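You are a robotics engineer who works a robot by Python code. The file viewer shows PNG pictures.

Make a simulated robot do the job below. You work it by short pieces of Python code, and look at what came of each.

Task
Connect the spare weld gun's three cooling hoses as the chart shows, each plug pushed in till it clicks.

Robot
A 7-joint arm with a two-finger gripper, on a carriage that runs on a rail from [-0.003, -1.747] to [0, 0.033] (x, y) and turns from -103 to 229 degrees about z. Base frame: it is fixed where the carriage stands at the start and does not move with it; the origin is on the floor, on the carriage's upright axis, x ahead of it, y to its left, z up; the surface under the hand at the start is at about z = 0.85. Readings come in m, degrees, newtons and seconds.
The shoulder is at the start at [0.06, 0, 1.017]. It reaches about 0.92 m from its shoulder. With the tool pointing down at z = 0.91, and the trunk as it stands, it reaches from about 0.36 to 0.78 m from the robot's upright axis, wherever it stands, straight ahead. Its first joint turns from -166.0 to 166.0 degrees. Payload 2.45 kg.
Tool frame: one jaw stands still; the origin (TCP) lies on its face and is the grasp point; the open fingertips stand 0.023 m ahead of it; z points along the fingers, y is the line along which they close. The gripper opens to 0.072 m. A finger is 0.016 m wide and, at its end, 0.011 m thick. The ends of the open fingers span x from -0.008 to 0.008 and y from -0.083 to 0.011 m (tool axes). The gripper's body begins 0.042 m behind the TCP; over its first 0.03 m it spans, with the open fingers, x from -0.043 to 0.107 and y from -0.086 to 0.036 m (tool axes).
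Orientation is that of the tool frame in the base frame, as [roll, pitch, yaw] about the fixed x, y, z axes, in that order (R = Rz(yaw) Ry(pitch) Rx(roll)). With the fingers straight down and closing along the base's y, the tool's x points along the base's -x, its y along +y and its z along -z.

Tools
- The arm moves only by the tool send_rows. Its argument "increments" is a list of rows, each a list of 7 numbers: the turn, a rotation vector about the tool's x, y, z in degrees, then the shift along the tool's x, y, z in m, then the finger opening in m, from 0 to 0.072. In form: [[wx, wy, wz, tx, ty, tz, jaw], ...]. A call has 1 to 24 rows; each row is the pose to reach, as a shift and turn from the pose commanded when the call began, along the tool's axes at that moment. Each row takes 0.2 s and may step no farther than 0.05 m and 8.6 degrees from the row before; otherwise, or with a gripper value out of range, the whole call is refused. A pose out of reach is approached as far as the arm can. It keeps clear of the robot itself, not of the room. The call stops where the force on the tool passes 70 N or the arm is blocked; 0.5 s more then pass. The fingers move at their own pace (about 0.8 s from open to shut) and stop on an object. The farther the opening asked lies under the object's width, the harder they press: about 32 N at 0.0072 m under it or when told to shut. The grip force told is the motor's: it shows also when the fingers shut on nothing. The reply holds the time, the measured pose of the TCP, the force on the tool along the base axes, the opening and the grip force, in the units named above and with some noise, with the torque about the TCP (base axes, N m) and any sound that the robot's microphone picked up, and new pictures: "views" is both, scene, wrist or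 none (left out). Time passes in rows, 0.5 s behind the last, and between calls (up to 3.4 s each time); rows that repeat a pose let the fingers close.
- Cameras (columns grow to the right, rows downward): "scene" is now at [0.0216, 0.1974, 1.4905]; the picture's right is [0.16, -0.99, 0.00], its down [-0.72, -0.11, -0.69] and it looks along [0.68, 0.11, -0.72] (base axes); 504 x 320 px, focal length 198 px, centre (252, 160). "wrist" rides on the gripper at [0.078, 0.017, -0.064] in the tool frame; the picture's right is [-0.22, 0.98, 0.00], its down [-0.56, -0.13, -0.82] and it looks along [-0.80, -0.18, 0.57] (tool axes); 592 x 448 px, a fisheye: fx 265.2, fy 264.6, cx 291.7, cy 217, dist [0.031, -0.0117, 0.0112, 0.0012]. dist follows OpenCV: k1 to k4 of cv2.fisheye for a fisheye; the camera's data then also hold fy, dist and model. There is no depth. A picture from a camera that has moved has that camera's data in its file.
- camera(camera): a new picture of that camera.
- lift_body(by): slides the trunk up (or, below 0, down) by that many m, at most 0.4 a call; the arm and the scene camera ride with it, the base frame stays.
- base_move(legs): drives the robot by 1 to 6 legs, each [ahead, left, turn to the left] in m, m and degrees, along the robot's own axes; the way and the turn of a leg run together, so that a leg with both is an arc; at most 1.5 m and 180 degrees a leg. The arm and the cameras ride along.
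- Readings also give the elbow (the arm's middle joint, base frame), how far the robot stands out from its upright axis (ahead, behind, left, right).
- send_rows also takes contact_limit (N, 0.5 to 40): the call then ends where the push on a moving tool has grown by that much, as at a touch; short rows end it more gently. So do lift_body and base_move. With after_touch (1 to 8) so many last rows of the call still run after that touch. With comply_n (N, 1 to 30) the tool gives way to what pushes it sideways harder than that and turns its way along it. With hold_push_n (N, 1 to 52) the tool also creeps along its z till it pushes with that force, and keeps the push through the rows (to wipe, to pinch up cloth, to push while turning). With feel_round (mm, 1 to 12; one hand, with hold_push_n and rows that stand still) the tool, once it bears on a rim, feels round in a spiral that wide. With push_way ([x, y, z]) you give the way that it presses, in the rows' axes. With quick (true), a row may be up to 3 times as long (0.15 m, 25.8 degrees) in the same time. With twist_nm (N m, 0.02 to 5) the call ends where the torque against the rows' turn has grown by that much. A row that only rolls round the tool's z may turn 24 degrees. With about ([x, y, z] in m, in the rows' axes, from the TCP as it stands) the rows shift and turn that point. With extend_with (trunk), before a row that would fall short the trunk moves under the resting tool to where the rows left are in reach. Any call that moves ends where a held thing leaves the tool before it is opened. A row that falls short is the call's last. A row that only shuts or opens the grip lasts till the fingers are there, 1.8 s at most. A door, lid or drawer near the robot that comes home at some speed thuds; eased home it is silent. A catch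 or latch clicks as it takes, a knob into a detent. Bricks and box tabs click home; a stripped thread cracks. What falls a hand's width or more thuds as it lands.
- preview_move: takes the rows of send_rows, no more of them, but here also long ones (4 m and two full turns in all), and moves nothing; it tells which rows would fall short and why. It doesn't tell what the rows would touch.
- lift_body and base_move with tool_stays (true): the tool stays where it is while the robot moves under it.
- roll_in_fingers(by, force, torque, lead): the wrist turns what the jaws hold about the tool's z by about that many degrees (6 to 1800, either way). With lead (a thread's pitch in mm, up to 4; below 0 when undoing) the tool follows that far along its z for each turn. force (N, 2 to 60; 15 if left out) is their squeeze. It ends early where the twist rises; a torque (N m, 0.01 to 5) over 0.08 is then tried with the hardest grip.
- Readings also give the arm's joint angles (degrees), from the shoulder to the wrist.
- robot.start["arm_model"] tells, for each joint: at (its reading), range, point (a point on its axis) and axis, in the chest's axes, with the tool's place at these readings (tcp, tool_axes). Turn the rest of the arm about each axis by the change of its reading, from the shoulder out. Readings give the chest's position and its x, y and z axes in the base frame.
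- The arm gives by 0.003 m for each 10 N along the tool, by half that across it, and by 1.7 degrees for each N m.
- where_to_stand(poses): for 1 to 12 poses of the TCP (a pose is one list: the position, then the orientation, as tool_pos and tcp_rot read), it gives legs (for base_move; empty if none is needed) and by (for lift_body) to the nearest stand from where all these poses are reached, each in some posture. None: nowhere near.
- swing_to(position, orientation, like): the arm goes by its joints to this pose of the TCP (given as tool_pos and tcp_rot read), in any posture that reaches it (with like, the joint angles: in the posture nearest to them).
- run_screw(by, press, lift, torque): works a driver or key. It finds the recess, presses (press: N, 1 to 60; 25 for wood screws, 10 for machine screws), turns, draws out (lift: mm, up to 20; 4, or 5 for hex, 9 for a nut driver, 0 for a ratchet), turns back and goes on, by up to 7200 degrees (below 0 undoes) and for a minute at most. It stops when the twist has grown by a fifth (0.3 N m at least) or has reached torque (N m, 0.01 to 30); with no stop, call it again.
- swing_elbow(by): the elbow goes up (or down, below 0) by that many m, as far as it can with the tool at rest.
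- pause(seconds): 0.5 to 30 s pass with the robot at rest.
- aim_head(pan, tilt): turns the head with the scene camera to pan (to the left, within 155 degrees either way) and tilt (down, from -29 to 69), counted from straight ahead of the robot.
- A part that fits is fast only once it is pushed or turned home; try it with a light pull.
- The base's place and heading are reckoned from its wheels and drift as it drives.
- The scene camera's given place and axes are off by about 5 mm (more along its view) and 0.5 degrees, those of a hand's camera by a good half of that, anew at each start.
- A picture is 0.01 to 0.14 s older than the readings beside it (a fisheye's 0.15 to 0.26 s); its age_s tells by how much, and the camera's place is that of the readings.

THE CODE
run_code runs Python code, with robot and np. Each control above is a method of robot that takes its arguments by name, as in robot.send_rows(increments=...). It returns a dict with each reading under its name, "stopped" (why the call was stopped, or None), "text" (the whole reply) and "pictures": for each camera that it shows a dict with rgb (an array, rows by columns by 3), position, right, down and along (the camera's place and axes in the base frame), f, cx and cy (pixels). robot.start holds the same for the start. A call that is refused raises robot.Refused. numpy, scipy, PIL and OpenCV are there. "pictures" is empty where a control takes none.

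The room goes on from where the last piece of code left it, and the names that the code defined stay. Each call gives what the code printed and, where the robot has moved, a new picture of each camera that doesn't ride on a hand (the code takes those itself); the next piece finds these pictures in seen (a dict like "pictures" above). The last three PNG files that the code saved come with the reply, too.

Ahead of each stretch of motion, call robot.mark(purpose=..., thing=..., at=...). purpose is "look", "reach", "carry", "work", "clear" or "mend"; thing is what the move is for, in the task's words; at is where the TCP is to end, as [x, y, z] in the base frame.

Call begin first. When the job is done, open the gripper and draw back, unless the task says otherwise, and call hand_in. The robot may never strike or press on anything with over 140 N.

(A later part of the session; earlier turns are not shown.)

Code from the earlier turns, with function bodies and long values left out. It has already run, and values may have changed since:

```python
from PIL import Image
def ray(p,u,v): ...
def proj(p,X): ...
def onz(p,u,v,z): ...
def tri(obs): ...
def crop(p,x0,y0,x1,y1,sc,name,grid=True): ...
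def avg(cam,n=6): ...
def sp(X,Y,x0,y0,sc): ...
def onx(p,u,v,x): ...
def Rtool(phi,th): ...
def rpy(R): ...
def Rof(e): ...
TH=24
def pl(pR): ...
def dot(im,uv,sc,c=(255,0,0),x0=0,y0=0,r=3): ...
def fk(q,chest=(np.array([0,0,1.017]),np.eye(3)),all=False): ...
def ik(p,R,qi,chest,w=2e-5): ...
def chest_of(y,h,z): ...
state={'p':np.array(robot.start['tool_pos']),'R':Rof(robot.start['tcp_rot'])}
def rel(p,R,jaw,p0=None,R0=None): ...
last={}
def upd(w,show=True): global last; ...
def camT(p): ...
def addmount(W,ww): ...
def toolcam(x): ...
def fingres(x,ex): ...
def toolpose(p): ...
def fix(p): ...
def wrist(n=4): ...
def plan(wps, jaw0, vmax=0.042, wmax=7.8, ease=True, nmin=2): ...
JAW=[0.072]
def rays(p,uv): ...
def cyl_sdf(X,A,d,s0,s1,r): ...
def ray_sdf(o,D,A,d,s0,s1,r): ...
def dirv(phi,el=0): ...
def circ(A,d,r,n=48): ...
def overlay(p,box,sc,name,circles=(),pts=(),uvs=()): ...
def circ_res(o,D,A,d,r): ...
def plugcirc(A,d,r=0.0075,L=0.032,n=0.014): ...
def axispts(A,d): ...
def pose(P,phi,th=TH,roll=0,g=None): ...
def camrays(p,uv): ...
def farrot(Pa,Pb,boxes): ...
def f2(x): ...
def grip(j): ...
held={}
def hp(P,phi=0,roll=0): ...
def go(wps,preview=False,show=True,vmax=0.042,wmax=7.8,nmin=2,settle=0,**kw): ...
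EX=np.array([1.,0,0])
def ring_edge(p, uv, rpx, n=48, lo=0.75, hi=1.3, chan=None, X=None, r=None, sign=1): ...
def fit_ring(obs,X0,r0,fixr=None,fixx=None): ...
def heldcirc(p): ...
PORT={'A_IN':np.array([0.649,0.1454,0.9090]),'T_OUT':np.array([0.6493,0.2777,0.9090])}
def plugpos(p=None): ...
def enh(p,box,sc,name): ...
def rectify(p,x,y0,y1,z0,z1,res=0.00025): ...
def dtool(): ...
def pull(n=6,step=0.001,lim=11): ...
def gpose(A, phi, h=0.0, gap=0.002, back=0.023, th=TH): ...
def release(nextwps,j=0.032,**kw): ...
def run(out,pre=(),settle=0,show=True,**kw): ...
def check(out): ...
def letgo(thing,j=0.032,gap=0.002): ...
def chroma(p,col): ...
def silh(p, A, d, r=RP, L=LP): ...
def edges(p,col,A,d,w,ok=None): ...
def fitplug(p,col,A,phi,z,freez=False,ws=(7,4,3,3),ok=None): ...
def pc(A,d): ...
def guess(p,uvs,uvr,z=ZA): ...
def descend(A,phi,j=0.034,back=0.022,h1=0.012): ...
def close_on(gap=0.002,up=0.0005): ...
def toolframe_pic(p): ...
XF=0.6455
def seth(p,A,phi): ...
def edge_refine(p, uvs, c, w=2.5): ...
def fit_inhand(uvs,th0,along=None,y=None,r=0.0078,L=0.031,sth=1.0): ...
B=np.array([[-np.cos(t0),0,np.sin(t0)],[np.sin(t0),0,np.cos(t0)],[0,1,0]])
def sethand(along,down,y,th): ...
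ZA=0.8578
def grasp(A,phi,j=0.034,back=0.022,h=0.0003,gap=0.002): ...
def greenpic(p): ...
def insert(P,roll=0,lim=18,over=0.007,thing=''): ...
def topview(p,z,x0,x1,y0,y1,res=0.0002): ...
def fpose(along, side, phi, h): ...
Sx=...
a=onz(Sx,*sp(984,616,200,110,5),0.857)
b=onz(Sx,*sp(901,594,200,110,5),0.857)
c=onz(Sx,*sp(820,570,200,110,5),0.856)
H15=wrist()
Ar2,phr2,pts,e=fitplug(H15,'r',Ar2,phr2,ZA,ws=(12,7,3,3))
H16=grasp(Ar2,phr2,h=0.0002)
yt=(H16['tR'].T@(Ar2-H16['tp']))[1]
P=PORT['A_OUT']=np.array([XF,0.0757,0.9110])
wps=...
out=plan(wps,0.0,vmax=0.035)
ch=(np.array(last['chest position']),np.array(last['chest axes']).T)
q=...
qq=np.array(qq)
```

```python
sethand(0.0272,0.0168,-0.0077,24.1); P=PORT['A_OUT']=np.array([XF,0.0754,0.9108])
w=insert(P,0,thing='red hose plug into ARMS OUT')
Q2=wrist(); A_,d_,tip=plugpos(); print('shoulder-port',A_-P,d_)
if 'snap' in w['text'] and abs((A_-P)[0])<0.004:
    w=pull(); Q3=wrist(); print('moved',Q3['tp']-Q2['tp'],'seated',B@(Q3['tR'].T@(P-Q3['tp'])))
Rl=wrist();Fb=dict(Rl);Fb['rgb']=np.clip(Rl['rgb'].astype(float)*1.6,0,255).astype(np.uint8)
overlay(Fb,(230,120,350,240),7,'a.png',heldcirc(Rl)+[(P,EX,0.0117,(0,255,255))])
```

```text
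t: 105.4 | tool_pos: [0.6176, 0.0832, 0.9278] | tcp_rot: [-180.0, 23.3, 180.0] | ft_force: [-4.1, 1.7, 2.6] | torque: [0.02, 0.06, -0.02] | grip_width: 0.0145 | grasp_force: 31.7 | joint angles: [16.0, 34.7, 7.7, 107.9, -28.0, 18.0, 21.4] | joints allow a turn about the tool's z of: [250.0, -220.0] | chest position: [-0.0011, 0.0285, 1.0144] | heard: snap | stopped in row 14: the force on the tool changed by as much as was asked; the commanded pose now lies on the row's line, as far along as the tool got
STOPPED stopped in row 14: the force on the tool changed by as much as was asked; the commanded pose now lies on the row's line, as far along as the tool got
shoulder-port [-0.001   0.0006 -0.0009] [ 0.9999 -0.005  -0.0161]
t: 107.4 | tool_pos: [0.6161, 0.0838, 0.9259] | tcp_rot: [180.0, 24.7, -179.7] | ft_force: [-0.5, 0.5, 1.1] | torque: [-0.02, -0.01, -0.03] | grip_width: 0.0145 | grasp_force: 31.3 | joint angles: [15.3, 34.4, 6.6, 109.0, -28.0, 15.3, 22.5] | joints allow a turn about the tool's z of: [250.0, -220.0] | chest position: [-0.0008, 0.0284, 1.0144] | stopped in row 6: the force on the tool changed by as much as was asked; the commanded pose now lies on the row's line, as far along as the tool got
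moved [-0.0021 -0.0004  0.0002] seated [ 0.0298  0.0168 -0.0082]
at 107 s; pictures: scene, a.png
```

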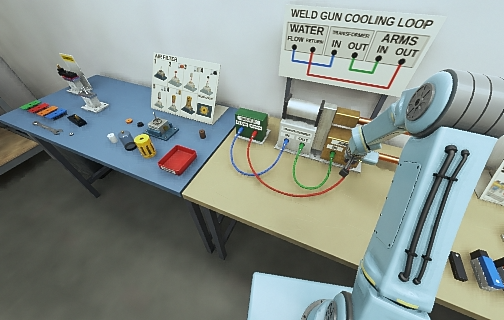

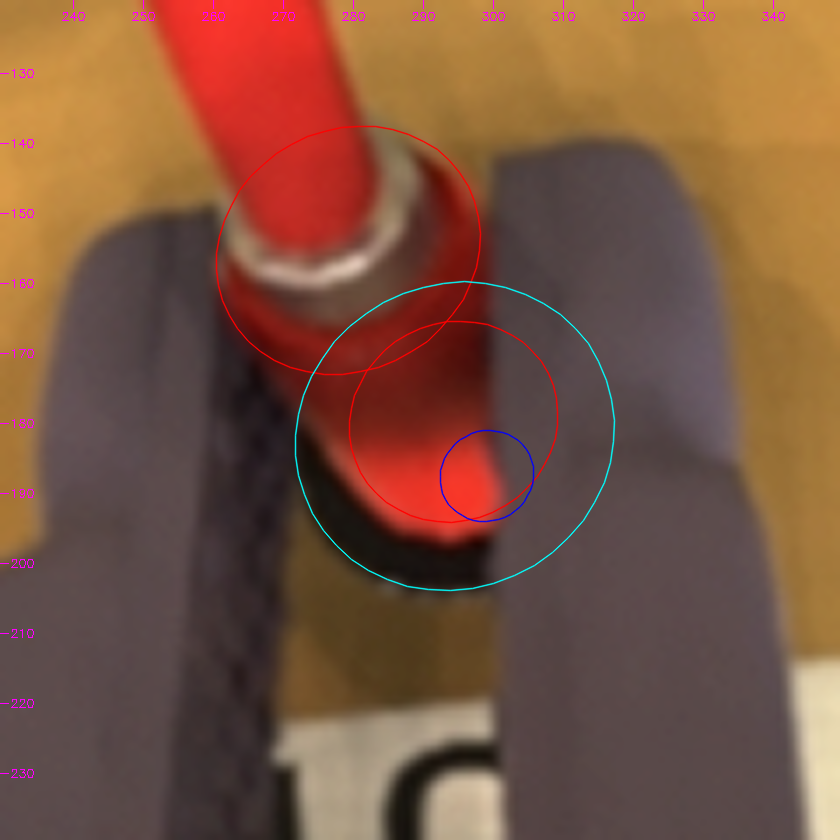

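```python
p0,R0=state['p'].copy(),state['R'].copy()
endp=np.array([0.50,0.03,1.07]);endR=Rtool(15,14)
robot.mark(purpose='clear',thing='red hose plug in ARMS OUT',at=[float(x) for x in endp])
pre=[(p0,R0,0.032),(p0+R0@[0,0.002,-0.006],R0,0.032)]
state['p']=pre[-1][0]
out=plan([(p0+R0@[0,0.002,-0.045],R0,0.040),(endp,endR,0.072)],0.032,vmax=0.035)
state['p']=p0
run(out,pre=pre,settle=1)
E1=wrist(); Sx=avg('scene',5)
crop(E1,0,0,592,448,2,'a.png',grid=False)
crop(Sx,215,0,445,215,5,'b.png',grid=False)
Image.fromarray(rectify(E1,XF,0.0,0.66,0.83,1.0,0.00045)).save('c.png')
```

```text
t: 110.1 | tool_pos: [0.5004, 0.0309, 1.0688] | tcp_rot: [-179.8, 13.8, -165.3] | ft_force: [0.3, 0.1, 0.0] | torque: [0.05, 0.02, 0.0] | grip_width: 0.0721 | grasp_force: 0.1 | joint angles: [42.9, 12.5, 28.5, 114.8, -16.1, 47.6, -25.4] | joints allow a turn about the tool's z of: [210.0, -180.0] | chest position: [-0.0008, 0.0284, 1.0144]
at 110 s; pictures: scene, a.png, b.png, c.png
```

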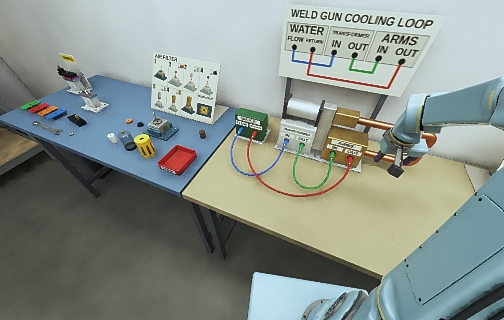

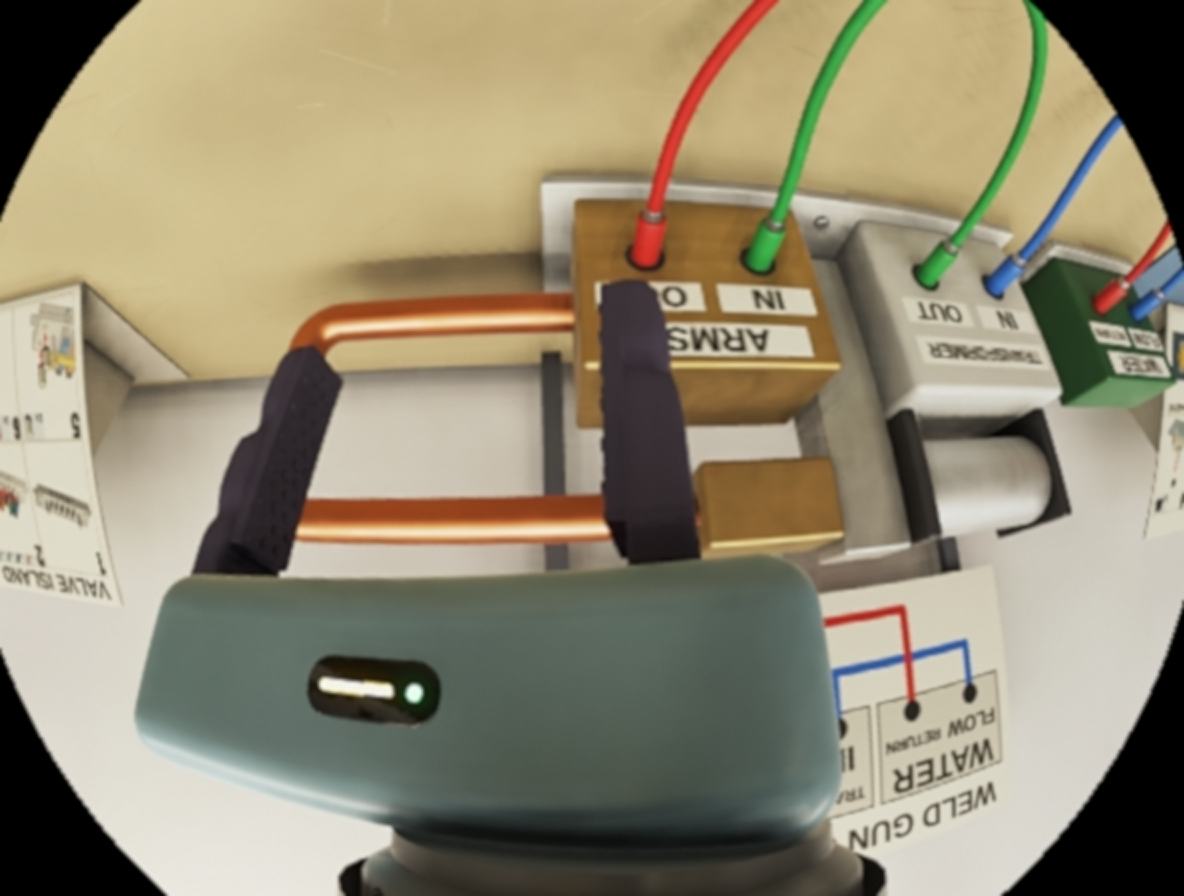

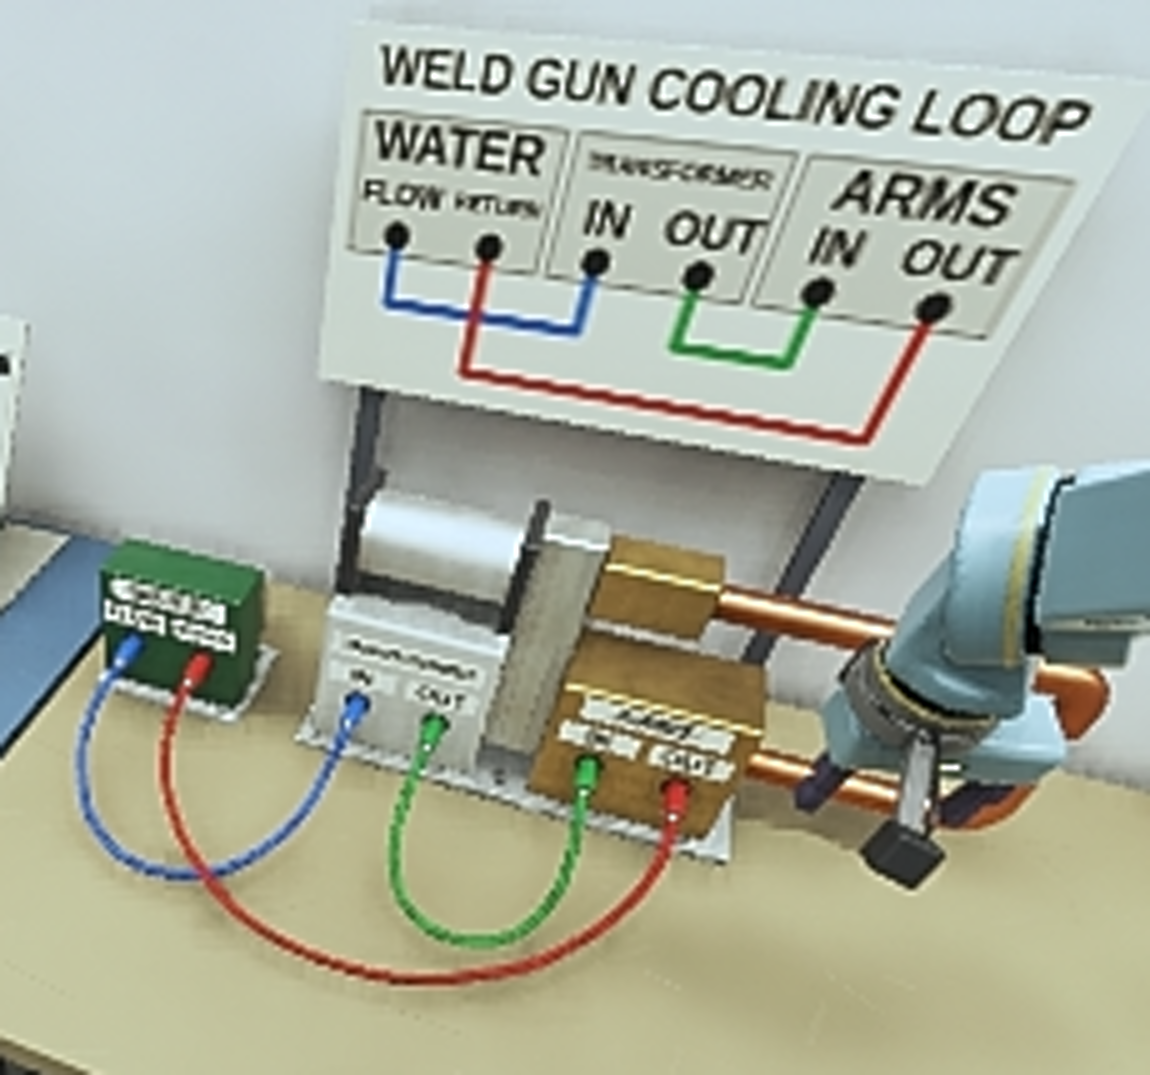

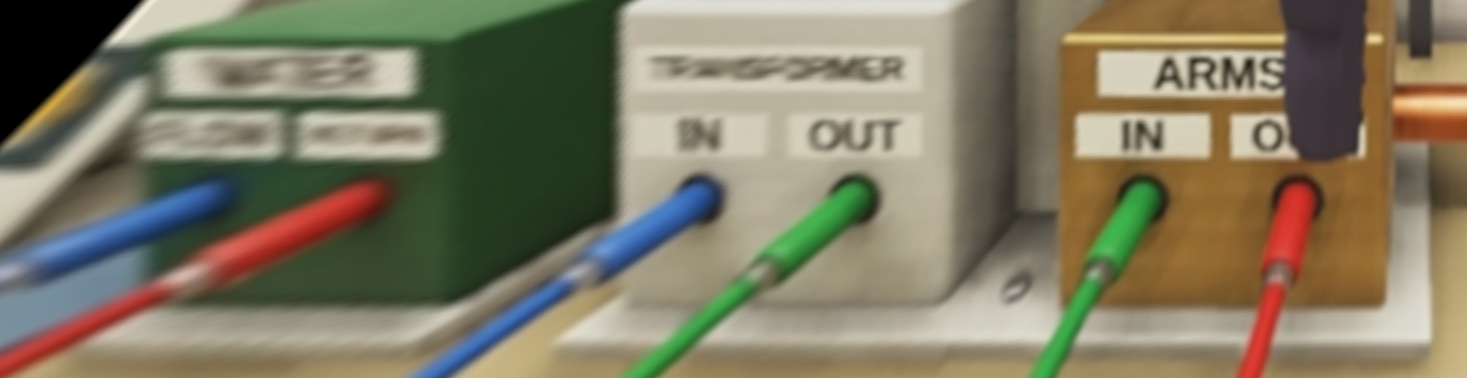

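Request:
hand_in()

```text
Handed in.
```

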